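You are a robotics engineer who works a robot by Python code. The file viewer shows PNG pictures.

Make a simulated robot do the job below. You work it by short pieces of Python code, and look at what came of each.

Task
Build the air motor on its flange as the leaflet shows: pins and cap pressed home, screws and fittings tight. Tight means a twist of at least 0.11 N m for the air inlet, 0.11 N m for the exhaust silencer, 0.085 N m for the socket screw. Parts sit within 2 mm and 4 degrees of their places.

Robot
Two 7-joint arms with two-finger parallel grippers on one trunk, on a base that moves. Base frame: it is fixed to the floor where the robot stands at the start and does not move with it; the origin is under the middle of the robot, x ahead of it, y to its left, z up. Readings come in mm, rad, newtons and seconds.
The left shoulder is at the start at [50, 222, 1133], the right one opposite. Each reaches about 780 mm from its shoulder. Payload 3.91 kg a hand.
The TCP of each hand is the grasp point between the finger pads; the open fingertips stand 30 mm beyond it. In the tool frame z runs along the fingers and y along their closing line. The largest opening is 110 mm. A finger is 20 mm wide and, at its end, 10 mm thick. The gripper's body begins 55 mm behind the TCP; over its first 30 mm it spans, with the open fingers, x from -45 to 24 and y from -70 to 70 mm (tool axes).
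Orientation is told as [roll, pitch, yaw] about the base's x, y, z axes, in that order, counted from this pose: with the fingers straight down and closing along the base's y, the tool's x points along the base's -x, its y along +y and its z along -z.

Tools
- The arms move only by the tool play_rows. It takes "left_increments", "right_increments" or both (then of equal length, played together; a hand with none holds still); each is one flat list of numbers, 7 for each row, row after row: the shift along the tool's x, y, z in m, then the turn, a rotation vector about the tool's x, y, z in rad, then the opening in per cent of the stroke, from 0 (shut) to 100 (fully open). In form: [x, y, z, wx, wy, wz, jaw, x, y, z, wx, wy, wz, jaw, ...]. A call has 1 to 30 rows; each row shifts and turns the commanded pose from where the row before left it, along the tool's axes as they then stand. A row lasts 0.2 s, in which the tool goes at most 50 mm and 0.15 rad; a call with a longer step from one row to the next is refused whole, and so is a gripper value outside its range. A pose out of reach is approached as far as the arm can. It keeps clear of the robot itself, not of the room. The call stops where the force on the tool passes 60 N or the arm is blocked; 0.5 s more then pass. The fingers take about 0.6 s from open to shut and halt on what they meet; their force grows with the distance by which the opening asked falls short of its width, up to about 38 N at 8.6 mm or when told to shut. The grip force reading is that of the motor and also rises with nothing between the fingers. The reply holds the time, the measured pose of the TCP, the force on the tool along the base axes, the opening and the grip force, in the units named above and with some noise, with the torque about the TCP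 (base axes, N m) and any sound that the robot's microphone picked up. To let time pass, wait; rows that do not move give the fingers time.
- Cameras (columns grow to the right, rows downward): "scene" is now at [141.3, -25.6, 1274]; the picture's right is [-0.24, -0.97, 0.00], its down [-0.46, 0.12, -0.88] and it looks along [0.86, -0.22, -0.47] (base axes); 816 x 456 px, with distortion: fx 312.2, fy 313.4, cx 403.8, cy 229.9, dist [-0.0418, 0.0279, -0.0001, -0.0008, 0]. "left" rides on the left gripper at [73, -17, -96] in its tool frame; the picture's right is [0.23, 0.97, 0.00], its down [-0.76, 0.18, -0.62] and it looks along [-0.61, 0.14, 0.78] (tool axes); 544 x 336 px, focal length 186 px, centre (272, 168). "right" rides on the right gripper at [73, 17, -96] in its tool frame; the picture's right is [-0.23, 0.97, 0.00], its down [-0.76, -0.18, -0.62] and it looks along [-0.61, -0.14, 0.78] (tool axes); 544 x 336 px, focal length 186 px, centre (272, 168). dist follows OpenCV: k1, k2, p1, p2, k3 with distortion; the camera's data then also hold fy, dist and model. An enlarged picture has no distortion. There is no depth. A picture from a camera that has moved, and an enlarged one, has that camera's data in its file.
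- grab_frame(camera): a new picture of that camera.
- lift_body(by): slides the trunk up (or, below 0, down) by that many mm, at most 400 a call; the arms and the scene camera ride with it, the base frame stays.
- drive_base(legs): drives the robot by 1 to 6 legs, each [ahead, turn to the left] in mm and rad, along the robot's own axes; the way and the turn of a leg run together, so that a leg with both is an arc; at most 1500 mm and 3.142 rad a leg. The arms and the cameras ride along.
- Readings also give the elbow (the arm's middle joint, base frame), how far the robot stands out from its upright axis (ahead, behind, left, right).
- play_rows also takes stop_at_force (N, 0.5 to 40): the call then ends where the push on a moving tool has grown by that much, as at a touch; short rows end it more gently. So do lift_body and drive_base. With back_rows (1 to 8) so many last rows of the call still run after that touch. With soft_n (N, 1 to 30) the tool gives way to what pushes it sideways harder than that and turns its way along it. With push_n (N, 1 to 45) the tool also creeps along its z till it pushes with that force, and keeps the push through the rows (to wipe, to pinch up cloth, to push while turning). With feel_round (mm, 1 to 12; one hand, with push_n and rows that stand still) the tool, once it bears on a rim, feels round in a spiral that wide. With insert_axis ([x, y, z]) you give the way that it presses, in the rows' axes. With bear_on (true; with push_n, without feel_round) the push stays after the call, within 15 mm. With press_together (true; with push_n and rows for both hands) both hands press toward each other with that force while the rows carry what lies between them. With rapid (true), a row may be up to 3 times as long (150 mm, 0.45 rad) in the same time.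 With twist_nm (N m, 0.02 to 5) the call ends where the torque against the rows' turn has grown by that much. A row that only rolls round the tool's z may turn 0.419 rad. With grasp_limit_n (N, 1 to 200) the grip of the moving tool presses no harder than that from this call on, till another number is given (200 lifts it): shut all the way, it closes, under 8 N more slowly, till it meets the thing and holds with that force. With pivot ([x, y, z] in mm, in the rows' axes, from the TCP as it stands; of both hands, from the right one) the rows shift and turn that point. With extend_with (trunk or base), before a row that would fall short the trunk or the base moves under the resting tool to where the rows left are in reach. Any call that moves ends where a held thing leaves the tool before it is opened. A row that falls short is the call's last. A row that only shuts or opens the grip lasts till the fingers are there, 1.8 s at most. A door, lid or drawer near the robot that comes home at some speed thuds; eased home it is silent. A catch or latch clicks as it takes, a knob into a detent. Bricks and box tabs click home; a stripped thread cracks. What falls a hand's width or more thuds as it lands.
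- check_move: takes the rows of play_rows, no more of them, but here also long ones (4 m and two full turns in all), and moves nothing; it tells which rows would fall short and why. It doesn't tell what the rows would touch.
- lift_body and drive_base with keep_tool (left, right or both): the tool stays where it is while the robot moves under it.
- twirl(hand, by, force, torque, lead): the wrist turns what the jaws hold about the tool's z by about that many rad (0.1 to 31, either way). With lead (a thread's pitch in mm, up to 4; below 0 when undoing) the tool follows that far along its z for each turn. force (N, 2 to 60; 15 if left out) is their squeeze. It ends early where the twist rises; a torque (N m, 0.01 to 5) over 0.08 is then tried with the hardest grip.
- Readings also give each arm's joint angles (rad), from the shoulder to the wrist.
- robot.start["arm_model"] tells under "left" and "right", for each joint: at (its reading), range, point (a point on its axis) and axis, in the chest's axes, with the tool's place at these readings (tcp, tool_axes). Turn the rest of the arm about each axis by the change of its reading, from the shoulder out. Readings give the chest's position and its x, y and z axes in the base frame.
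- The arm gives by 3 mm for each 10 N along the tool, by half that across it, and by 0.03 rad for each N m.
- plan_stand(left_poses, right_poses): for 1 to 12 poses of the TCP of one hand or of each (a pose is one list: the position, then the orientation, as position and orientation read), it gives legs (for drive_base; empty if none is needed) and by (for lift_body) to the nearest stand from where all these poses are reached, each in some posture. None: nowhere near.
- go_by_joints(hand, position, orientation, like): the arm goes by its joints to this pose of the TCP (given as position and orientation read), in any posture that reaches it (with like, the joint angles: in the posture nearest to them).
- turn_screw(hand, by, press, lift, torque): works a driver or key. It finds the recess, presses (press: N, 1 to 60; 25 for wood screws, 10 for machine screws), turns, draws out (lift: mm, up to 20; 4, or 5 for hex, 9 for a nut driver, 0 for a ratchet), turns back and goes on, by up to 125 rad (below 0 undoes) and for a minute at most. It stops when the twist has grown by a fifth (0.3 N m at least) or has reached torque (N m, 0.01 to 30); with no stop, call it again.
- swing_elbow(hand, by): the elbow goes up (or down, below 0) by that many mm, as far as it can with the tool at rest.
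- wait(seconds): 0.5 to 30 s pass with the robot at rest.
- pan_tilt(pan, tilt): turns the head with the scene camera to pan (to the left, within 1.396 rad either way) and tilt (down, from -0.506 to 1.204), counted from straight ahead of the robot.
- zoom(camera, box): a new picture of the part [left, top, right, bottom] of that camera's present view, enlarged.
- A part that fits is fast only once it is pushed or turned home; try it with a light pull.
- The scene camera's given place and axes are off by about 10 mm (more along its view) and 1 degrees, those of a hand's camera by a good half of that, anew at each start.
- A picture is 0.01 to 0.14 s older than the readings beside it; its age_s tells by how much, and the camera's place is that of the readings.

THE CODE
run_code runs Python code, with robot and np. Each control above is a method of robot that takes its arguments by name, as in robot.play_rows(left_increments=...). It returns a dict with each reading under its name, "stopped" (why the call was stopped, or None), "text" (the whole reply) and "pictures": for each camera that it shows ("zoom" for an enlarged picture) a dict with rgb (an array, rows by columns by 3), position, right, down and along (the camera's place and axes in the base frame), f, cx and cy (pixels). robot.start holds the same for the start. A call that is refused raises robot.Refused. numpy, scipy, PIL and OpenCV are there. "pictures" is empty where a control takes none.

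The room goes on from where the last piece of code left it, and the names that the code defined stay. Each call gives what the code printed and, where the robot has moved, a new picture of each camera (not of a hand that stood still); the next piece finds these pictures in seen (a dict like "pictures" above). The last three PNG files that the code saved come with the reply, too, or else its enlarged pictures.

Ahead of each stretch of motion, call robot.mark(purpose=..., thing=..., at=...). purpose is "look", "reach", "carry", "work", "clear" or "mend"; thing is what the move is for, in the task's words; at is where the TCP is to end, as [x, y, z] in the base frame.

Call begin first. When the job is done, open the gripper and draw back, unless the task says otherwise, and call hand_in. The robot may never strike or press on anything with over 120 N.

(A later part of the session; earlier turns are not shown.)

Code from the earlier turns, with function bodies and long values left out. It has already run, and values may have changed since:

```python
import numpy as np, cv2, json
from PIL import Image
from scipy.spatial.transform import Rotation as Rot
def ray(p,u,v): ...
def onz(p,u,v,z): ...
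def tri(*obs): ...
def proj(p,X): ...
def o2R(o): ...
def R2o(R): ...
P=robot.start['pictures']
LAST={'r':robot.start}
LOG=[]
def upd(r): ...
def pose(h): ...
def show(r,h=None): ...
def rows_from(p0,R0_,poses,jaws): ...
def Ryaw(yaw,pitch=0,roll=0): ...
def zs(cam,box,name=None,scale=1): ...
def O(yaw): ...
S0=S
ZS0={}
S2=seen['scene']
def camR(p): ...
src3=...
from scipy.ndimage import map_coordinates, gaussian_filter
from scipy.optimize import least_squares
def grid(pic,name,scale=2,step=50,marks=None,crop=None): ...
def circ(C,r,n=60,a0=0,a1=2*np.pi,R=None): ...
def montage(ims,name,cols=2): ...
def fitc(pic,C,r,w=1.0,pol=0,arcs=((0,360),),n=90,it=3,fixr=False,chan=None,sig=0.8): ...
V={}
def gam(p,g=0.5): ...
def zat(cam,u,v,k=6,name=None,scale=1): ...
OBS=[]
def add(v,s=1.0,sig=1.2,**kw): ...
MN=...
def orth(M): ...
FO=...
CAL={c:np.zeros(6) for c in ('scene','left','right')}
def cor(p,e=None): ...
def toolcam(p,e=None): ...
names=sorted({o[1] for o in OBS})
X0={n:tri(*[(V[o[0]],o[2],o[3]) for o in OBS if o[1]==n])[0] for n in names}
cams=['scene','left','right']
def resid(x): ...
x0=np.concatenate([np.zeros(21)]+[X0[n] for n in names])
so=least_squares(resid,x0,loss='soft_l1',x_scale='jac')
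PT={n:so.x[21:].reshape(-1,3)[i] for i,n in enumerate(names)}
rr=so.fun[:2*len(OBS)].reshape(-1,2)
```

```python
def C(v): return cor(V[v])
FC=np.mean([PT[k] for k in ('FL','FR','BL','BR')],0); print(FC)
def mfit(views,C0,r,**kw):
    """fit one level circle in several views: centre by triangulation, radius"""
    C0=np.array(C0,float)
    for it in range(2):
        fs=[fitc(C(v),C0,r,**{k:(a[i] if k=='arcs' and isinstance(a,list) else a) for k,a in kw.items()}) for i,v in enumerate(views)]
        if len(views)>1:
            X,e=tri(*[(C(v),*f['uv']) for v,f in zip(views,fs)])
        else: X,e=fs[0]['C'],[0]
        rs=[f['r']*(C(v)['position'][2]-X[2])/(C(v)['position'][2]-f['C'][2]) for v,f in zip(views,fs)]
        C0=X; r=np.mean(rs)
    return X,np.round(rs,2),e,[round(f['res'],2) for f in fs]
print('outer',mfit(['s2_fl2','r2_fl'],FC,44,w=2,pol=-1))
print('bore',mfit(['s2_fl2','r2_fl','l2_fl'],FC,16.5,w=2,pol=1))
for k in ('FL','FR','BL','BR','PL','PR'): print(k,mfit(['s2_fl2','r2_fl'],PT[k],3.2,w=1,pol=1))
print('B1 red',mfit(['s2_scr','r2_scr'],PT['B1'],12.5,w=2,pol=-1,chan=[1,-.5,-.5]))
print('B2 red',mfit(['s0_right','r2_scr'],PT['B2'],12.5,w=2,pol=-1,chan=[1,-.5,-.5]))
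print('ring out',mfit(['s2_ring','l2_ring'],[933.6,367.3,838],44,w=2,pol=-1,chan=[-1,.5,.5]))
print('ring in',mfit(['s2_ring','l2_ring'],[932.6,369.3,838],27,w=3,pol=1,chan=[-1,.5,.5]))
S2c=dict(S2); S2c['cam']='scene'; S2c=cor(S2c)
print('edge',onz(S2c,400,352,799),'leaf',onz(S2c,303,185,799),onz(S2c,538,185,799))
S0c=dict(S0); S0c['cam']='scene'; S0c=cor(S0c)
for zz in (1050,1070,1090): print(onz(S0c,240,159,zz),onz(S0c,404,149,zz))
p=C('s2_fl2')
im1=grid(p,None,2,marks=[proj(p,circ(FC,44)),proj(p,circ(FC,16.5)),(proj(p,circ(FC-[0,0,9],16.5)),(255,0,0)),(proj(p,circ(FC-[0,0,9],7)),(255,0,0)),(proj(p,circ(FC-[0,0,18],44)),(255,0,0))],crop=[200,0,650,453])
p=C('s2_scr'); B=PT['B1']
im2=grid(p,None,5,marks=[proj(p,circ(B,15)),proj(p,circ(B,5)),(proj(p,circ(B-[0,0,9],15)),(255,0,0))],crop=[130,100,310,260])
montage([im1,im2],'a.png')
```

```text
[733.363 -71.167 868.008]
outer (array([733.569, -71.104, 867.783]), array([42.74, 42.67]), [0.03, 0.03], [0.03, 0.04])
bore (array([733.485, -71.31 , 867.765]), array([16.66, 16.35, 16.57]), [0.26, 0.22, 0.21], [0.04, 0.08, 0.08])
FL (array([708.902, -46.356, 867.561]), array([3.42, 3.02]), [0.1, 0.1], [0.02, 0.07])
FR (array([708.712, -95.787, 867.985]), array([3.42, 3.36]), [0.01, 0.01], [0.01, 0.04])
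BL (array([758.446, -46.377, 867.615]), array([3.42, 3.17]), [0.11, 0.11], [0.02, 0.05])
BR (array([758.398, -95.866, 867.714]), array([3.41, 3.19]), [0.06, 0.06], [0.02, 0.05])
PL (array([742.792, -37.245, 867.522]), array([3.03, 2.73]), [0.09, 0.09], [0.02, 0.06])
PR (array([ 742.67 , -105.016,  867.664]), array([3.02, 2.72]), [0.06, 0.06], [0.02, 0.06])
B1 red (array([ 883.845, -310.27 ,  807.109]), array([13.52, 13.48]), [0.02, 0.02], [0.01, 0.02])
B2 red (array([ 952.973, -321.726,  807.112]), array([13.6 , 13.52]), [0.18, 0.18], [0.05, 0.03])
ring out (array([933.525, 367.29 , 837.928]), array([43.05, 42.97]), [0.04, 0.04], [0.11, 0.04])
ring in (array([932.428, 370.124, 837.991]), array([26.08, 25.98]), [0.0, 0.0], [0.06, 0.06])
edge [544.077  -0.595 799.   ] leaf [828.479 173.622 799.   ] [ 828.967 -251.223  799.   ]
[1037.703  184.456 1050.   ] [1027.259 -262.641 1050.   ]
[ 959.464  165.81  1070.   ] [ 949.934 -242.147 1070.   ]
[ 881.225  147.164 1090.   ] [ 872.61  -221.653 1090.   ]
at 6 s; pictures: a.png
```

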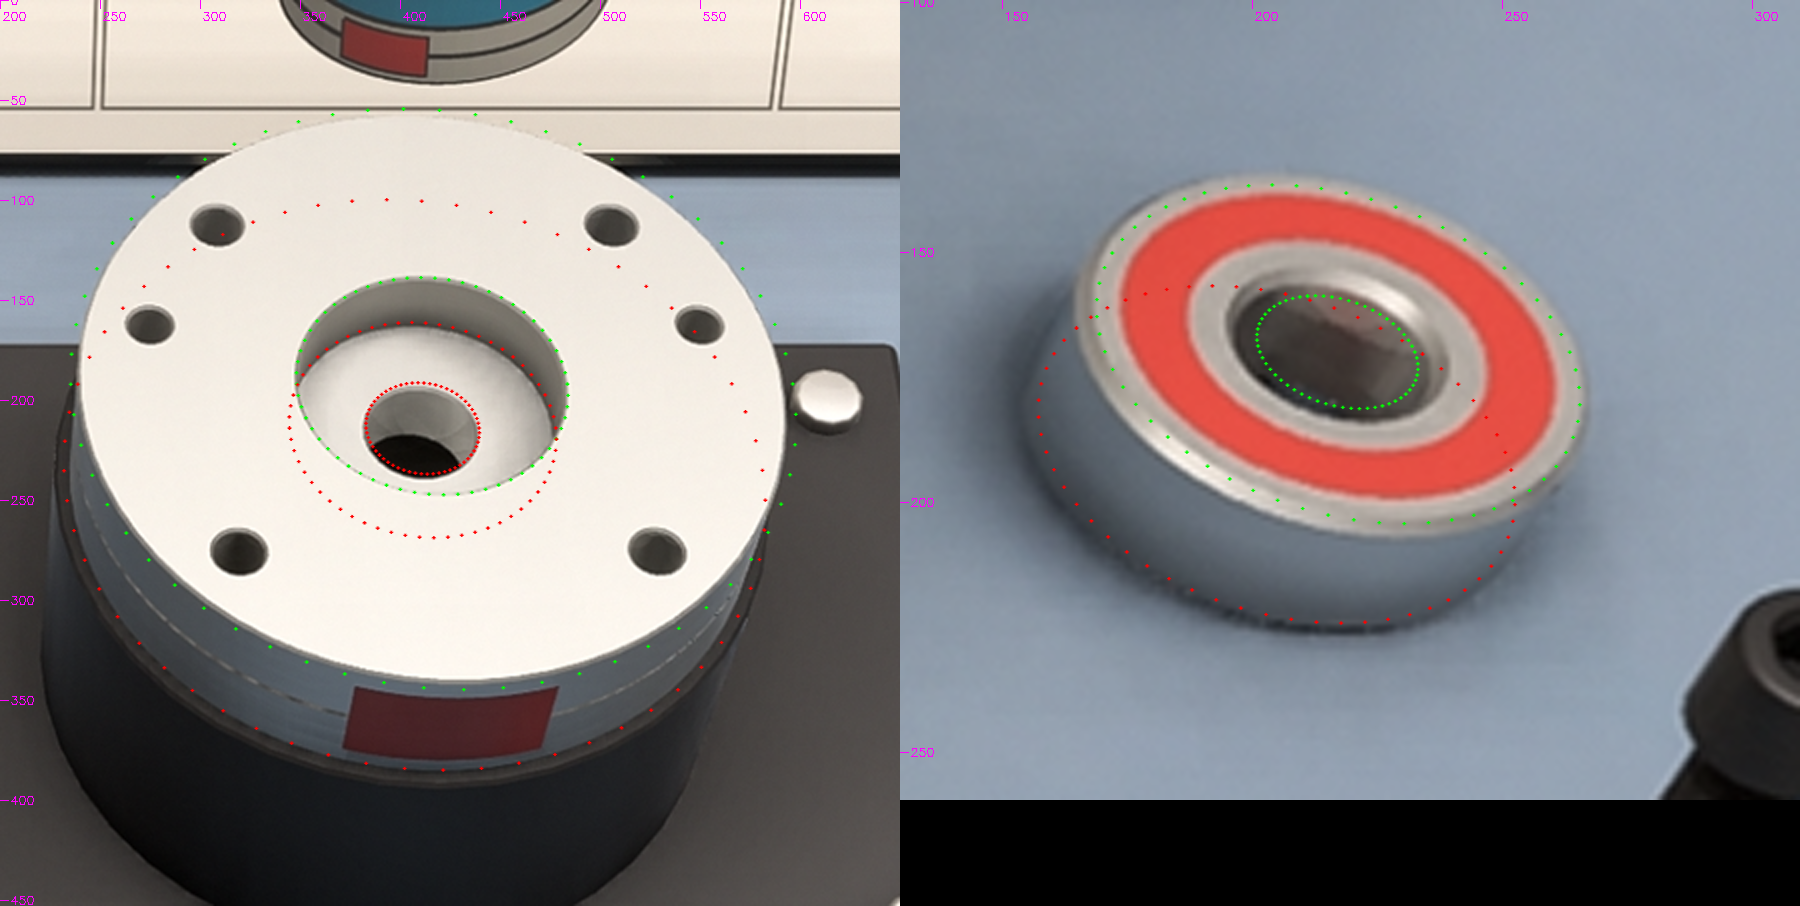

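```python
src4=r'''
AM=robot.start['arm_model']
def fk(h,q,chest=None):
    m=AM[h]; T=np.eye(4); pts=[]
    for i in range(7):
        a=np.array(m['axis'][i]); a=a/np.linalg.norm(a); p=np.array(m['point'][i])
        pts.append(T[:3,:3]@p+T[:3,3])
        Ri=Rot.from_rotvec(a*(q[i]-m['at'][i])).as_matrix(); Ti=np.eye(4); Ti[:3,:3]=Ri; Ti[:3,3]=p-Ri@p; T=T@Ti
    P=T[:3,:3]@np.array(m['tcp'])+T[:3,3]; R=T[:3,:3]@orth(np.array(m['tool_axes']).T)
    r=LAST['r'] if chest is None else chest
    c=np.array(r['chest position']); A=orth(np.array(r['chest axes']).T)
    return A@P+c, A@R, np.array(pts)@A.T+c
def ik(h,p,R,q0,chest=None,wq=0.02):
    lo,hi=np.array(AM[h]['range']).T; q0=np.clip(q0,lo+1e-3,hi-1e-3)
    def f(q):
        P,Q,_=fk(h,q,chest); return np.concatenate([(P-p)/10,Rot.from_matrix(Q@R.T).as_rotvec()*20,wq*(q-q0)])
    s=least_squares(f,q0,bounds=(lo,hi)); return s.x,float(np.linalg.norm(s.fun[:6]))
def camtcp(p):
    t,Rm=MN[p['cam']]; R=orth(camR(p))@Rm.T
    return np.array(p['position'])-R@t,R
'''
open('h4.py','w').write(src4); exec(src4)
for h,v in (('left','l2_fl'),('right','r2_fl')):
    P_,R_,_=fk(h,LAST['r'][h+'_joint angles']); print(h,'fk',P_,R2o(R_),'cam',camtcp(V[v])[0],R2o(camtcp(V[v])[1]),'read',pose(h)[0])
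    P_,R_,_=fk(h,robot.start[h+'_joint angles'],robot.start); c=dict(P[h]);c['cam']=h; print(h,'fk',P_,R2o(R_),'cam',camtcp(c)[0],R2o(camtcp(c)[1]),'read',robot.start[h+'_position'])
Sp=dict(P['scene']); Sp['cam']='scene'; Sp=cor(Sp)
mk=[]
for h in ('left','right'):
    p0=np.array(robot.start[h+'_position']); R=o2R(robot.start[h+'_orientation'])
    def box(x0,x1,y0,y1,z):
        c=np.array([[x0,y0,z],[x1,y0,z],[x1,y1,z],[x0,y1,z],[x0,y0,z]],float)
        return np.concatenate([np.linspace(c[i],c[i+1],25) for i in range(4)])@R.T+p0
    mk+=[proj(Sp,box(-45,24,-70,70,-55)),(proj(Sp,box(-45,24,-70,70,-85)),(255,255,0))]
    for z,col in ((-115,(255,0,0)),(-140,(0,255,255)),(-190,(255,0,255))): mk.append((proj(Sp,circ([0,0,z],45)@R.T+p0),col))
grid(gam(Sp,0.7),'a.png',2,marks=mk)
```

```text
left fk [ 662.43   332.38  1120.179] [-0.     0.     0.001] cam [ 663.182  332.276 1119.43 ] [ 0.001 -0.002  0.004] read [ 660.9  332.4 1122.5]
left fk [ 338.915   38.275 1142.079] [ 0.001 -0.    -0.   ] cam [ 340.771   36.99  1139.588] [ 0.    -0.001  0.003] read [337.8, 38.3, 1141.6]
right fk [ 655.081 -341.554 1093.765] [ 0.001 -0.    -0.   ] cam [ 655.388 -343.528 1093.825] [-0.    -0.003  0.   ] read [ 653.4 -342.7 1094.7]
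right fk [ 314.804 -343.398 1095.558] [-0.001 -0.    -0.002] cam [ 316.068 -343.442 1093.813] [-0.001 -0.001 -0.003] read [315.6, -342.4, 1093.2]
at 6 s; pictures: a.png
```

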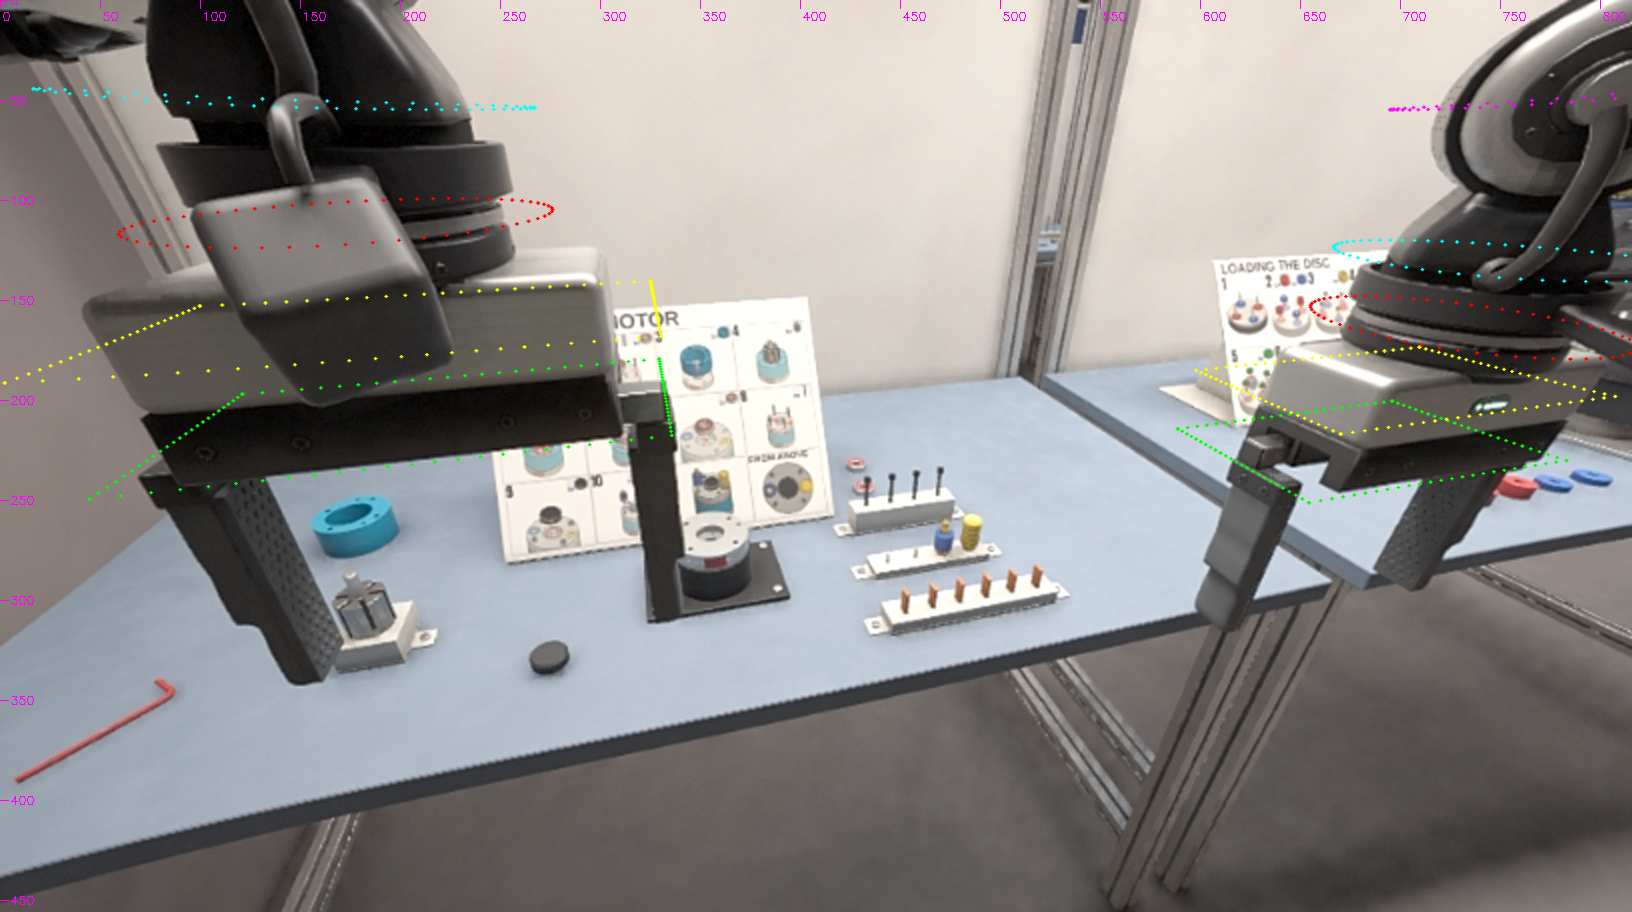

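```python
for d in (0,25,40,55):
    ch={'chest position':[339+d,0.6,1132.7],'chest axes':np.eye(3).tolist()}
    out=[]
    for h,n,p,y in (('left','ring',[933.5,367,845],0.5),('right','B2',[953,-322,829],-4.71),('right','vane1',[613,-265,858],-3.14),('right','vane1hi',[613,-265,930],-3.14),('left','cap',[640,103,830],0.5)):
        q0=np.array(LAST['r'][h+'_joint angles']); q0[6]=0 if h=='right' else -2
        q,e=ik(h,np.array(p,float),Ryaw(y),q0,ch); out.append((n,round(e,2),q.round(2).tolist()))
    print(d); [print('  ',o) for o in out]
print(robot.plan_stand(left_poses=[[933.5,367,845,0,0,0.5],[640,103,830,0,0,.5],[733,-71,930,0,0,1.5]],right_poses=[[953,-322,829,0,0,1.57],[613,-265,858,0,0,3.14],[733,-71,1000,0,0,3.14]]))
```

```text
0
   ('ring', 0.0, [1.42, 0.55, -1.68, 0.59, -1.49, 1.37, -2.59])
   ('B2', 7.8, [-1.15, 2.57, 0.42, 1.29, -0.84, 0.7, 1.81])
   ('vane1', 0.0, [-0.95, 1.99, 0.48, 2.42, -1.81, 1.06, 1.2])
   ('vane1hi', 0.0, [-0.58, 1.96, 0.42, 2.48, -1.52, 1.2, 1.09])
   ('cap', 0.0, [1.27, 0.66, -1.7, 2.2, -1.95, 1.47, -1.06])
25
   ('ring', 0.0, [1.43, 0.69, -1.68, 0.87, -1.52, 1.35, -2.46])
   ('B2', 6.13, [-1.15, 2.57, 0.41, 1.31, -0.85, 0.72, 1.82])
   ('vane1', 0.0, [-0.93, 1.91, 0.44, 2.51, -1.88, 1.11, 1.23])
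   ('vane1hi', 1.09, [-1.15, 1.73, 1.07, 2.51, -1.57, 1.48, 1.08])
   ('cap', 0.0, [1.24, 0.66, -1.7, 2.29, -1.99, 1.5, -0.98])
40
   ('ring', 0.0, [1.44, 0.76, -1.69, 1.0, -1.54, 1.34, -2.4])
   ('B2', 5.15, [-1.15, 2.57, 0.41, 1.33, -0.85, 0.73, 1.83])
   ('vane1', 0.9, [-1.15, 1.79, 0.68, 2.51, -1.89, 1.23, 1.17])
   ('vane1hi', 2.15, [-1.15, 1.71, 1.06, 2.51, -1.54, 1.49, 1.06])
   ('cap', 0.0, [1.21, 0.66, -1.7, 2.33, -2.02, 1.52, -0.94])
55
   ('ring', 0.0, [1.44, 0.82, -1.7, 1.1, -1.55, 1.33, -2.35])
   ('B2', 4.19, [-1.15, 2.57, 0.4, 1.35, -0.85, 0.74, 1.84])
   ('vane1', 1.9, [-1.15, 1.77, 0.66, 2.51, -1.87, 1.23, 1.15])
   ('vane1hi', 3.2, [-1.15, 1.69, 1.06, 2.51, -1.51, 1.51, 1.04])
   ('cap', 0.0, [1.19, 0.66, -1.71, 2.38, -2.05, 1.54, -0.9])
{'stopped': None, 'text': 'legs: [[0.0, 0.785], [106.1, 0.0], [0.0, -0.785]]\nby: -200.0', 'legs': [[0.0, 0.785], [106.1, 0.0], [0.0, -0.785]], 'by': -200.0, 'pictures': {}}
at 6 s; pictures: scene
```

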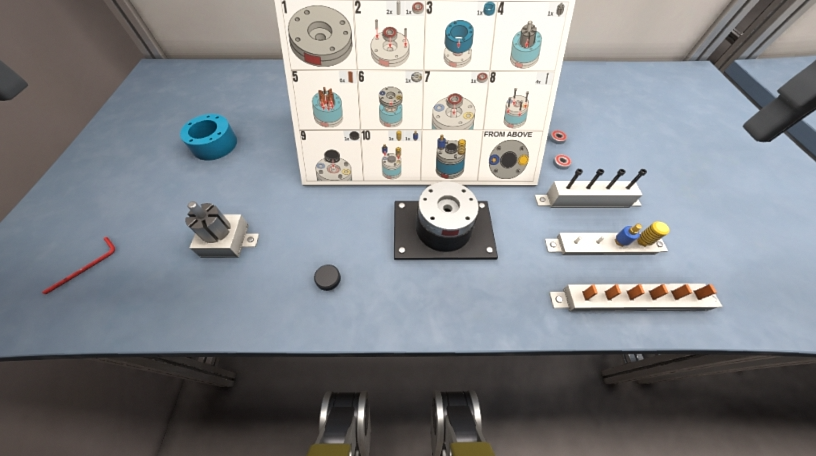

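```python
tests=[('pin1',[703,-277,845],-1.57),('pin1hi',[703,-277,930],-1.57),('fl',[733,-71,900],-1.57),('flhi',[733,-71,1030],-3.14),('B1',[884,-310,829],-4.71),('B2',[953,-322,829],-4.71),('vane1',[613,-265,858],-3.14),('vane1hi',[613,-265,960],-3.14),('vane6',[613,-418,858],-3.14),('scr',[794,-383,900],-3.14)]
for name,q0 in (('A',np.array(LAST['r']['right_joint angles'])),('B',np.array([1.9,1.0,-1.6,2.0,-1.3,1.7,0]))):
    print(name)
    for n,p,y in tests:
        q0=q0.copy(); q0[6]=0.5-y-np.pi
        q,e=ik('right',np.array(p,float),Ryaw(y),q0); print('  ',n,round(e,2),q.round(2),fk('right',q)[2][3].round())
def path(p0,R0_,way,jaw0,vmax=45,wmax=0.14):
    pass
p,R=pose('right')
for n,pp,y in tests[:6]:
    y0=0; 
    rows=rows_from(p,R,[(np.array([703,-277,1000.]),Ryaw(-1.57)),(np.array(pp,float),Ryaw(y if y>-4 else -3.14)),(np.array(pp,float),Ryaw(y))],[30]*3)
    print(n,robot.check_move(right_increments=rows)['text'])
```

```text
A
   pin1 0.0 [-1.04  2.21  0.53  2.07 -1.56  0.91 -0.6 ] [ 559. -454. 1212.]
   pin1hi 0.0 [-0.75  2.17  0.53  2.13 -1.35  1.09 -0.7 ] [ 523. -462. 1249.]
   fl 4.27 [-1.15  2.57  0.98  2.04 -1.4   0.98 -0.25] [ 630. -369. 1228.]
   flhi 1.84 [-1.15  2.57  1.38  1.92 -1.23  1.43  1.3 ] [ 629. -367. 1235.]
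   B1 3.45 [-1.15  2.57  0.42  1.39 -0.89  0.74  1.9 ] [ 629. -376. 1219.]
   B2 7.77 [-1.15  2.57  0.42  1.29 -0.84  0.7   1.81] [ 629. -376. 1220.]
   vane1 0.0 [-0.93  2.    0.46  2.42 -1.8   1.04  1.2 ] [ 507. -488. 1197.]
   vane1hi 0.0 [-0.45  1.95  0.43  2.48 -1.4   1.27  1.05] [ 458. -495. 1231.]
   vane6 0.0 [-0.71  1.19  0.58  2.17 -1.9   1.6   0.36] [ 337. -502. 1045.]
   scr 0.0 [-0.97  2.19  0.53  1.59 -1.2   1.07  0.37] [ 548. -458. 1222.]
B
   pin1 0.0 [ 1.51  1.17 -1.85  2.07 -1.76  1.29 -0.63] [ 524. -487. 1119.]
   pin1hi 0.0 [ 1.7   1.21 -1.76  2.13 -1.57  1.48 -0.65] [ 513. -493. 1145.]
   fl 0.0 [ 1.59  0.5  -1.73  1.88 -1.6   1.42 -0.19] [ 660. -347. 1134.]
   flhi 0.0 [ 1.89  0.5  -1.65  1.85 -1.28  1.57  1.33] [ 647. -347. 1216.]
   B1 0.0 [ 1.46  0.72 -1.78  1.14 -1.53  1.28  1.99] [ 624. -403. 1102.]
   B2 0.0 [ 1.4   0.34 -1.72  0.35 -1.43  1.35  1.57] [ 672. -302. 1080.]
   vane1 0.0 [ 1.51  1.35 -1.9   2.42 -1.87  1.33  1.12] [ 474. -507. 1122.]
   vane1hi 0.0 [ 1.78  1.39 -1.72  2.48 -1.5   1.58  1.09] [ 462. -511. 1145.]
   vane6 0.0 [ 1.6   1.76 -1.92  2.17 -1.76  1.31  0.43] [ 353. -517. 1125.]
   scr 0.0 [ 1.63  1.15 -1.79  1.59 -1.55  1.41  0.44] [ 528. -485. 1137.]
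pin1 every row is in reach
pin1hi every row is in reach
fl right hand would fall short: row 2, 3 (row 2: joint 1, 2 at its end (1 is at the shoulder); short by 55.0 mm and 0.0 rad; another posture of the arm reaches the last pose; with extend_with the robot looks for a place from which the rows are in reach)
flhi right hand would fall short: row 2, 3 (row 2: joint 1, 2 at its end (1 is at the shoulder); short by 28.0 mm and 0.192 rad; another posture of the arm reaches the last pose; with extend_with the robot looks for a place from which the rows are in reach)
B1 right hand would fall short: row 2, 3 (row 2: joint 1, 2 at its end (1 is at the shoulder); short by 44.0 mm and 0.279 rad; another posture of the arm reaches the last pose; with extend_with the robot looks for a place from which the rows are in reach)
B2 right hand would fall short: row 2, 3 (row 2: joint 1, 2 at its end (1 is at the shoulder); short by 103.0 mm and 0.524 rad; another posture of the arm reaches the last pose; with extend_with the robot looks for a place from which the rows are in reach)
at 6 s; pictures: scene
```

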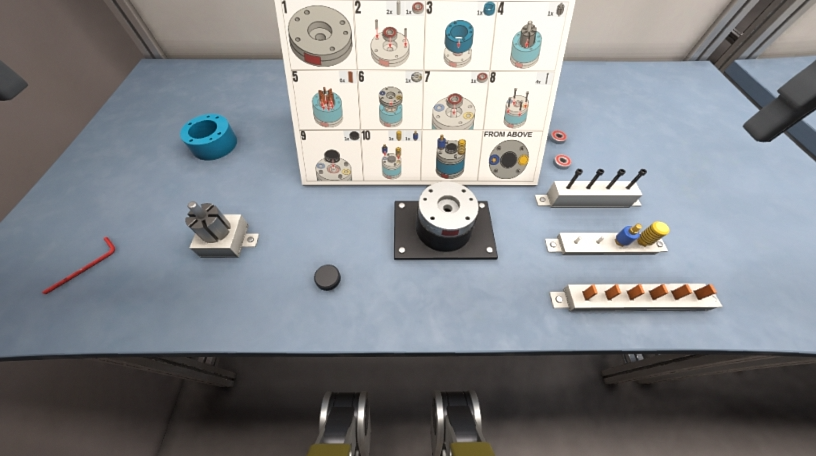

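```python
qa=np.array(LAST['r']['right_joint angles'])
tp=np.array([703,-277.5,935.]); 
qb,e=ik('right',tp,Ryaw(-np.pi/2),np.array([1.85,1.2,-1.85,2.13,-1.5,1.5,-0.65])); print(qb,e)
for s in np.linspace(0,1,11):
    P_,R_,pts=fk('right',qa+(qb-qa)*s); print(round(s,1),P_.round(),R_[:,2].round(2),'elbow',pts[3].round())
```

```text
[ 1.812  1.202 -1.876  2.131 -1.54   1.458 -0.656] 1.6628415668585731e-06
0.0 [ 655. -342. 1094.] [ 0.  0. -1.] elbow [ 419. -501. 1234.]
0.1 [ 653. -360. 1075.] [ 0.01  0.05 -1.  ] elbow [ 403. -508. 1214.]
0.2 [ 652. -368. 1054.] [ 0.02  0.1  -1.  ] elbow [ 394. -514. 1191.]
0.3 [ 655. -367. 1031.] [ 0.02  0.15 -0.99] elbow [ 394. -518. 1168.]
0.4 [ 661. -358. 1008.] [ 0.02  0.19 -0.98] elbow [ 401. -519. 1148.]
0.5 [ 668. -342.  989.] [ 0.01  0.22 -0.98] elbow [ 415. -519. 1131.]
0.6 [ 677. -323.  972.] [-0.    0.23 -0.97] elbow [ 433. -516. 1121.]
0.7 [ 684. -303.  958.] [-0.01  0.21 -0.98] elbow [ 455. -512. 1118.]
0.8 [ 691. -287.  948.] [-0.02  0.17 -0.99] elbow [ 476. -507. 1124.]
0.9 [ 697. -278.  940.] [-0.02  0.09 -1.  ] elbow [ 497. -500. 1137.]
1.0 [ 703. -277.  935.] [-0. -0. -1.] elbow [ 513. -492. 1157.]
at 6 s; pictures: none, as the robot has not moved
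```

```python
robot.mark(purpose='reach',thing='first pin',at=[703,-277.5,845])
r=upd(robot.go_by_joints(hand='right',position=tp.tolist(),orientation=[0,0,-np.pi/2],like=qb.tolist())); print(r['text'])
```

```text
t: 10.4
left_position: [663.8, 331.4, 1121.9]
left_orientation: [0.001, 0.0, 0.005]
left_contact_force: [-0.5, -1.1, 0.1]
left_ft_torque: [0.02, -0.02, -0.01]
left_width: 109.8
left_finger_force: 0.1
left_joint angles: [2.033, 1.307, -1.436, 2.019, -1.18, 2.028, -2.327]
left_elbow: [474.6, 505.5, 1175.1]
right_position: [703.8, -277.4, 934.5]
right_orientation: [-0.004, 0.004, -1.572]
right_contact_force: [-1.1, 0.4, -1.2]
right_ft_torque: [0.02, 0.0, 0.01]
right_width: 110.2
right_finger_force: 0.0
right_joint angles: [1.752, 1.206, -1.803, 2.126, -1.545, 1.484, -0.656]
right_elbow: [515.2, -492.5, 1150.3]
trunk travel left (down, up): [-375.0, 107.0]
robot x, y, heading: [340.6, -1.8, 0.003]
stands out: [434.0, 293.0, 568.0, 559.0]
chest position: [339.4, 1.0, 1131.8]
chest axes: [[1.0, 0.0016, 0.0], [-0.0016, 1.0, 0.0], [0.0, 0.0, 1.0]]
head pan, tilt: [0.0, 1.0]
at 10 s; pictures: scene, right
```

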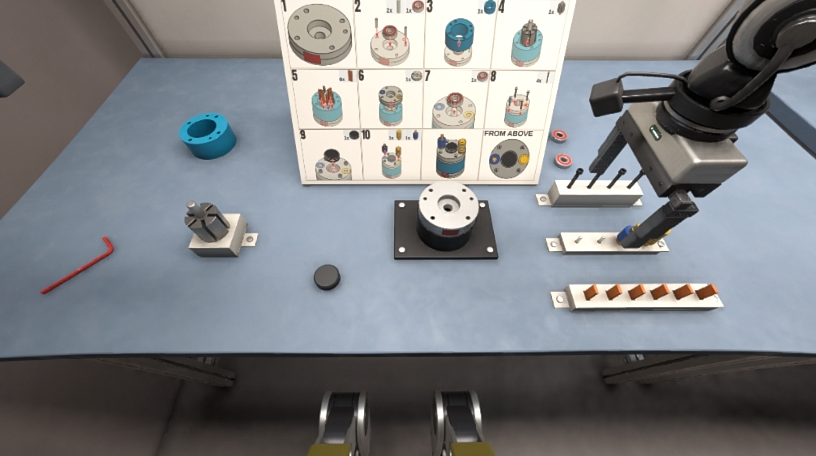

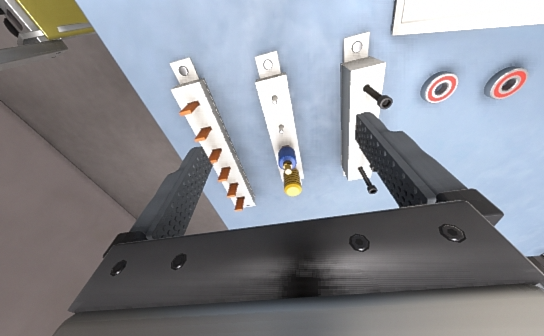

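```python
src5=r'''
def seg(a,b,step=2.5,trim=1.0):
    a=np.array(a,float); b=np.array(b,float); L=np.linalg.norm(b-a); t=(b-a)/L
    s=np.linspace(trim,L-trim,max(2,int(L/step))); return a+s[:,None]*t, np.tile(t,(len(s),1))
def cat(*e): return np.concatenate([x[0] for x in e]),np.concatenate([x[1] for x in e])
def rect(x0,x1,y0,y1,z,step=2.5):
    c=[[x0,y0,z],[x1,y0,z],[x1,y1,z],[x0,y1,z]]; return cat(*[seg(c[i],c[(i+1)%4],step) for i in range(4)])
def cedge(Cc,r,n=None,a0=0,a1=360):
    n=n or max(12,int(2*np.pi*r/1.8*(a1-a0)/360)); a=np.radians(np.linspace(a0,a1,n,endpoint=False))
    return np.array(Cc,float)+r*np.stack([np.cos(a),np.sin(a),0*a],1), np.stack([-np.sin(a),np.cos(a),0*a],1)
def gmask(pic,width,extra=()):
    """True where the hand hides the room"""
    q=toolcam(pic); m=np.zeros(pic['rgb'].shape[:2],np.uint8); w=width/2
    def bx(x0,x1,y0,y1,z0,z1): return np.array([[x,y,z] for x in (x0,x1) for y in (y0,y1) for z in (z0,z1)],float)
    B=[bx(-45,26,-62,62,-85,-53)]
    for s in (-1,1): B+=[bx(-11,11,s*(w-.5),s*(w+12),0,31),bx(-13,13,s*(w-.5),s*(w+18),-56,8)]
    for b in B+list(extra):
        uv=np.clip(proj(q,b),-2e4,2e4); cv2.fillConvexPoly(m,cv2.convexHull(uv.astype(np.int32)),1)
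    return m>0
def grey(pic,sig=0.8):
    if '_g' not in pic: pic['_g']=gaussian_filter(np.sqrt(pic['rgb'].astype(float)+4)*16,(sig,sig,0))
    return pic['_g']
def edges(pic,q,X,T,wpx,mask=None,gmin=2.0):
    """search the strongest edge along the normal; returns index, found pixel, normal"""
    g=grey(pic); dep=(X-q['position'])@q['along']
    uv=np.atleast_2d(proj(q,X)); t=np.atleast_2d(proj(q,X+T*0.2))-uv; t/=np.linalg.norm(t,axis=1)[:,None]+1e-9; n=np.stack([-t[:,1],t[:,0]],1)
    H,W=g.shape[:2]; ok=(dep>20)&(uv[:,0]>wpx+1)&(uv[:,0]<W-wpx-2)&(uv[:,1]>wpx+1)&(uv[:,1]<H-wpx-2)
    if mask is not None:
        ii=np.where(ok)[0]; ok[ii]=~mask[uv[ii,1].astype(int),uv[ii,0].astype(int)]
    idx=np.where(ok)[0]
    if len(idx)==0: return idx,np.zeros((0,2)),np.zeros((0,2))
    s=np.arange(-wpx-0.5,wpx+0.51,0.5); pts=uv[idx,None,:]+n[idx,None,:]*s[None,:,None]
    prof=np.stack([sum(map_coordinates(g[...,c],[pts[...,1]+k*t[idx,1,None],pts[...,0]+k*t[idx,0,None]],order=1,mode='nearest') for k in (-1,0,1))/3 for c in range(3)],-1)
    gr=np.linalg.norm(np.gradient(gaussian_filter(prof,(0,1,0),mode='nearest'),axis=1),axis=2)*2/1.73
    i=np.argmax(gr[:,1:-1],1)+1; j=np.arange(len(idx)); a,b,c=gr[j,i-1],gr[j,i],gr[j,i+1]
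    den=np.minimum(a-2*b+c,-1e-9); d=s[i]+np.clip(0.5*(a-c)/den,-1,1)*0.5
    k=(b>gmin)&(b>=a)&(b>=c)
    return idx[k],(uv[idx]+n[idx]*d[:,None])[k],n[idx][k]
def moved(q,e):
    q=dict(q); Rc=Rot.from_rotvec(e[3:]).as_matrix()@camR(q); q['position']=q['position']+e[:3]; q['right'],q['down'],q['along']=Rc.T; return q
def tool_of(q):
    """tool pose from a true camera pose"""
    t=toolcam(q); R=camR(q)@camR(t).T; return q['position']-R@t['position'],R
def track(pics,X,T,width=None,extra=(),ws=(2.5,1.5,0.8,0.5),sp=2.0,sr=0.004,name=None,e0=None):
    base=[cor(p) for p in pics]; e=np.zeros(6) if e0 is None else np.array(e0,float)
    masks=[gmask(p,width,extra) if (width is not None and p['cam']!='scene') else None for p in pics]
    for w in ws:
        M=[]
        for p,q,m in zip(pics,base,masks):
            q1=moved(q,e); dep=(X-q1['position'])@q1['along']; uv=proj(q1,X); H,W=p['rgb'].shape[:2]
            vis=(dep>20)&(uv[:,0]>0)&(uv[:,0]<W)&(uv[:,1]>0)&(uv[:,1]<H)
            if vis.sum()<3: continue
            sc=p['f']/np.median(dep[vis]); M.append((p,q,sc)+edges(p,q1,X,T,max(2,w*sc),m))
        def f(e): return np.concatenate([np.sum((np.atleast_2d(proj(moved(q,e),X[i]))-uv)*n,1)/sc/0.1 for p,q,sc,i,uv,n in M if len(i)]+[3*e[:3]/sp,3*e[3:]/sr])
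        so=least_squares(f,e,loss='cauchy',f_scale=max(1,w*2),x_scale=[1,1,1,.005,.005,.005]); e=so.x
    res=so.fun[:-6]*0.1; out=[moved(q,e) for q in base]
    if name:
        montage([grid(p,None,1.5 if p['cam']!='scene' else 1,marks=[(uv,(255,0,0)),np.atleast_2d(proj(moved(q,e),X[i]))] if len(i) else None) for p,q,sc,i,uv,n in M],name)
    return dict(e=e,q=out,n=len(res),inl=float((np.abs(res)<0.2).mean()),med=float(np.median(np.abs(res))))
'''
open('h5.py','w').write(src5); exec(src5)
FC=np.array([733.55,-71.1,867.7])
def fh(a,z=None,r=35): return np.array([FC[0]+r*np.cos(np.radians(a)),FC[1]+r*np.sin(np.radians(a)),FC[2] if z is None else z])
B1=np.array([883.85,-310.3,807.1]); B2=np.array([953,-321.7,807.1])
MAP=dict(pinrack=rect(686.3,720.5,-406.8,-256.6,809.2),scrrack=rect(778.8,808.7,-402.2,-261.7,833.2),vanrack=rect(596,629.8,-441.6,-241.4,815.6),
  B1=cedge(B1,13.5),B2=cedge(B2,13.5),flo=cedge(FC,42.75),flb=cedge(FC,16.5),
  flh=cat(*[cedge(fh(a),3.3) for a in (45,135,225,315)]),flp=cat(*[cedge(fh(a),2.9) for a in (75,-75)]))
def mp(*k): return cat(*[MAP[a] for a in k])
V['r3_a']=zat('right',200,120,k=2.5); V['r3_b']=zat('right',300,110,k=2.5); V['r3_c']=zat('right',450,90,k=3); V['r3_p']=zat('right',277,108)
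t=track([V[k] for k in ('r3_a','r3_b','r3_c','r3_p')],*mp('pinrack','scrrack','vanrack','B1','B2'),width=110,name='a.png')
print(t['e'],t['n'],t['inl'],t['med']); pp,RR=tool_of(t['q'][0]); print(pp,R2o(RR)); print(camtcp(V['r3_a'])[0], fk('right',LAST['r']['right_joint angles'])[0])
```

```text
[ 0.039  0.703 -1.776 -0.002 -0.002  0.001] 712 0.7528089887640449 0.07755063944408855
[ 704.926 -279.55   933.37 ] [-0.001 -0.002 -1.571]
[ 704.64  -280.058  935.032] [ 703.937 -276.795  935.154]
at 10 s; pictures: a.png
```

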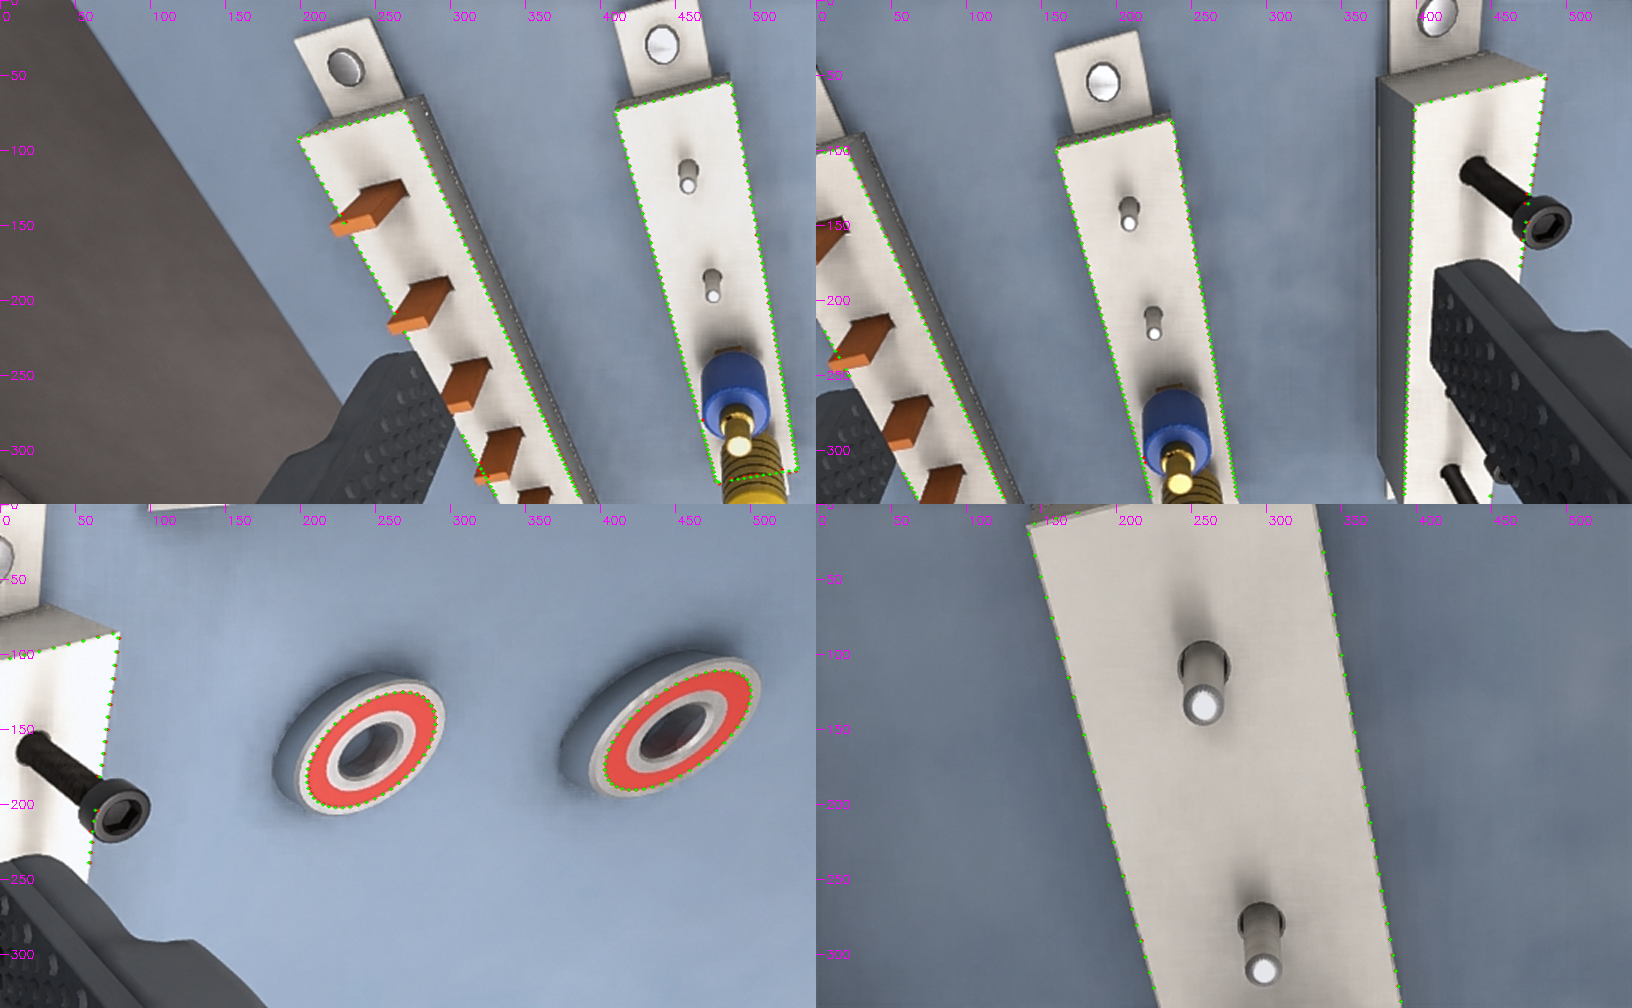

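```python
src6=r'''
def plan(s0,way,v=42,w=0.135,acc=0.4,blend=30,slow=None):
    """s0, way: [x,y,z,roll,pitch,yaw,opening mm]; returns the states row by row"""
    Pn=[np.array(s0,float)]+[np.array(a,float) for a in way]; D=[Pn[0]]
    bl=blend if isinstance(blend,(list,tuple)) else [blend]*len(way)
    for i in range(1,len(Pn)):
        if i<len(Pn)-1:
            l0=np.linalg.norm((Pn[i]-Pn[i-1])[:3])+1e-6; l1=np.linalg.norm((Pn[i+1]-Pn[i])[:3])+1e-6
            a=Pn[i]+(Pn[i-1]-Pn[i])*min(0.5,bl[i-1]/l0); b=Pn[i]+(Pn[i+1]-Pn[i])*min(0.5,bl[i-1]/l1)
            D+=list(np.linspace(D[-1],a,40)[1:]); D+=[(1-t)**2*a+2*t*(1-t)*Pn[i]+t*t*b for t in np.linspace(0,1,30)[1:]]
        else: D+=list(np.linspace(D[-1],Pn[i],60)[1:])
    D=np.array(D); d=np.diff(D,axis=0)
    ds=np.maximum.reduce([np.linalg.norm(d[:,:3],axis=1)/v,np.linalg.norm(d[:,3:6],axis=1)/w,np.abs(d[:,6])/35])+1e-9
    S=np.concatenate([[0],np.cumsum(ds)]); L=S[-1]
    if L>1/acc: T=L+1/acc; ta=1/acc; vm=1
    else: ta=np.sqrt(L/acc); T=2*ta; vm=acc*ta
    N=max(1,int(np.ceil(T-0.15))); t=np.arange(1,N+1)*T/N
    s=np.where(t<ta,0.5*acc*t*t,np.where(t>T-ta,L-0.5*acc*(T-t)**2,0.5*acc*ta*ta+vm*(t-ta)))
    return np.stack([np.interp(s,S,D[:,k]) for k in range(7)],1)
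def torows(s0,St):
    return rows_from(s0[:3],o2R(s0[3:6]),[(s[:3],o2R(s[3:6])) for s in St],[min(100,max(0,s[6]/1.1)) for s in St])
def W(h,p=None,yaw=None,jaw=None,tilt=None,d=None):
    s=CUR[h].copy()
    if p is not None: s[:3]=p
    if d is not None: s[:3]+=d
    if yaw is not None: s[5]=yaw
    if jaw is not None: s[6]=jaw
    s[3:5]=(0,0) if tilt is None and p is not None else (s[3:5] if tilt is None else tilt)
    return s
def play(plans,still=0,check=False,quiet=False,**kw):
    """plans: hand -> states (in the map frame, from CUR)"""
    N=max(len(s) for s in plans.values())+still
    pl={h:np.concatenate([s,np.repeat(s[-1:],N-len(s),0)]) for h,s in plans.items()}
    for a in range(0,N,30):
        args={h+'_increments':torows(CUR[h] if a==0 else s[a-1],s[a:a+30]) for h,s in pl.items()}
        if check: print(N,'rows:',robot.check_move(**args)['text']); return
        before={h:pose(h)[0] for h in pl}
        r=upd(robot.play_rows(**args,**kw))
        for h,s in pl.items():
            CUR[h]=s[min(a+29,N-1)].copy()
            if r.get('stopped') or 'push_n' in kw or 'soft_n' in kw:
                CUR[h][:3]=pose(h)[0]+OFF[h]
                o=np.array(r[h+'_orientation']); dy=(o[2]-CUR[h][5]+np.pi)%(2*np.pi)-np.pi
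                if abs(dy)>0.01: CUR[h][5]+=dy
        if r.get('stopped'): break
    if not quiet:
        for h in pl: show(r,h)
    return r
def go(h,*way,still=0,check=False,kw=None,**pk): return play({h:plan(CUR[h],way,**pk)},still=still,check=check,**(kw or {}))
def loc(h,keys,at,k=3,extra=(),name=None,apply=True,XT=None,**kw):
    """locate the hand from its camera; at: room points to enlarge"""
    full=dict(robot.grab_frame(camera=h)['pictures'][h]); full['cam']=h; q=cor(full)
    pics=[zat(h,*proj(q,a),k=(k[i] if isinstance(k,(list,tuple)) else k)) for i,a in enumerate(at)]
    t=track(pics,*(XT or mp(*keys)),width=LAST['r'][h+'_width'],extra=extra,name=name,**kw); t['pics']=pics
    t['p'],t['R']=tool_of(t['q'][0]); t['o']=R2o(t['R']); t['cur']=CUR[h].copy(); t['read']=pics[0]['read']; t['h']=h; LOG.append(t)
    print('loc',h,t['p'].round(2),t['o'].round(4),'minus cur',(t['p']-CUR[h][:3]).round(2),'minus read',(t['p']-pose(h)[0]).round(2),'n',t['n'],'inl',round(t['inl'],2),'e',t['e'].round(3))
    if apply: CUR[h][:3]=t['p']
    return t
'''
open('h6.py','w').write(src6); exec(src6)
CUR={'right':np.array([*pp,0,0,-np.pi/2,110.]),'left':np.array([662.5,332,1120.5,0,0,0,110.])}
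OFF={'right':np.array([1.0,-1.5,-1.]),'left':np.zeros(3)}
q3=t['q'][3]
for n in ('P1','P2'):
    f=fitc(q3,PT[n],1.75,w=0.6,pol=-1); f2=fitc(C('s2_pin'),PT[n],1.75,w=0.6,pol=-1)
    print(n,f['C'],f['r'],f2['C'],f2['r'],tri((q3,*f['uv']),(C('s2_pin'),*f2['uv'])))
print(fitc(q3,[703.2,-277.5,809.2],3.2,w=1,pol=1,arcs=((-20,200),)))
robot.mark(purpose='reach',thing='first pin',at=[703.2,-277.5,845])
r=go('right',W('right',[703.2,-277.5,880],jaw=20),W('right',[703.2,-277.5,846],jaw=16),v=25)
```

```text
P1 [ 703.428 -277.823  823.209] 1.4960306128878462 [ 703.377 -277.591  823.209] 1.6599384865979803 (array([ 703.454, -277.794,  823.049]), [0.09, 0.09])
P2 [ 703.398 -314.062  823.005] 1.5606561548216467 [ 703.47  -313.796  823.005] 1.673578304816748 (array([ 703.442, -313.907,  823.048]), [0.12, 0.12])
{'C': array([ 703.323, -277.767,  809.2  ]), 'r': 3.3104079981305903, 'uv': array([258.024, 108.36 ]), 'res': 0.014276554818004161, 'E': array([[273.74 , 110.352],
       [273.781, 109.231],
       [273.823, 108.114],
       [275.411, 106.85 ],
       [275.35 , 105.611],
       [273.72 , 104.721],
       [273.683, 103.543],
       [274.337, 102.051],
       [273.873, 100.91 ],
       [273.475,  99.724],
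       [273.029,  98.533],
       [272.319,  97.498],
       [271.481,  96.565],
       [270.578,  95.706],
       [269.64 ,  94.895],
       [268.709,  94.079],
       [267.723,  93.326],
       [266.677,  92.659],
       [265.549,  92.144],
       [264.441,  91.586],
       [263.226,  91.321],
       [262.073,  90.852],
       [260.865,  90.561],
       [259.623,  90.499],
       [258.386,  90.491],
       [257.151,  90.472],
       [255.913,  90.535],
       [254.687,  90.724],
       [253.507,  91.121],
       [252.318,  91.458],
       [251.167,  91.914],
       [250.081,  92.512],
       [248.966,  93.05 ],
       [247.897,  93.684],
       [246.939,  94.482],
       [246.037,  95.337],
       [245.123,  96.181],
       [244.356,  97.163],
       [243.672,  98.202],
       [243.121,  99.317],
       [242.604, 100.434],
       [243.22 , 102.032],
       [241.734, 102.718],
       [242.349, 104.148],
       [242.391, 105.326],
       [242.359, 106.457],
       [240.625, 107.483],
       [242.357, 108.682],
       [242.424, 109.787],
       [242.432, 110.905],
       [240.681, 112.457],
       [240.928, 113.693],
       [241.355, 114.876],
       [241.703, 116.099],
       [242.339, 117.191]])}
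right p [702.4, -274.7, 848.0] o [-0.001, 0.002, -1.572] F [0.0, -0.8, -0.4] T [-0.03, -0.02, 0.03] w 15.7 g 0.0
  > right joints allow a turn about the tool's z of: [3.665, -2.269]
at 12 s; pictures: scene, right
```

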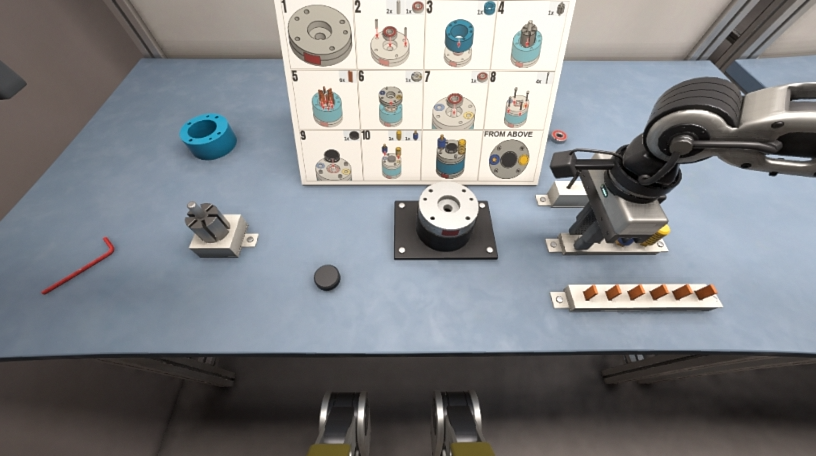

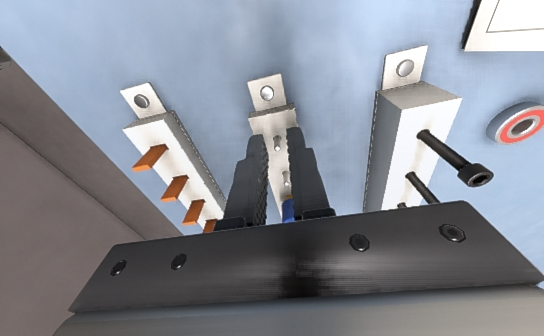

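```python
P1=np.array([703.42,-277.75,823.05]); P2=np.array([703.42,-313.9,823.05])
t=loc('right',('pinrack','scrrack','vanrack','B1'),[[613,-270,815],[703,-270,809],[794,-290,833]],k=[2.5,4,2.5],name='a.png')
z=zat('right',276,150); V['r4_f']=z
q=toolcam(z); w=15.7/2+1.29
mk=[proj(q,np.concatenate([seg([9.7,s*w,-20],[9.7,s*w,29.9],2)[0],seg([9.7,s*w,29.9],[-9.7,s*w,29.9],2)[0],seg([-9.7,s*w,-20],[-9.7,s*w,29.9],2)[0]])) for s in (1,-1)]
qq=moved(cor(z),t['e']); mk.append((proj(qq,circ(P1,1.6,20)),(255,0,0)))
grid(gam(z,0.6),'b.png',3,marks=mk)
```

```text
loc right [ 703.19 -276.59  846.6 ] [ 0.001 -0.002 -1.572] minus cur [-0.01  0.91  0.6 ] minus read [ 0.79 -1.89 -1.4 ] n 212 inl 0.69 e [-0.106 -0.504 -1.945 -0.001 -0.     0.002]
at 12 s; pictures: a.png, b.png
```

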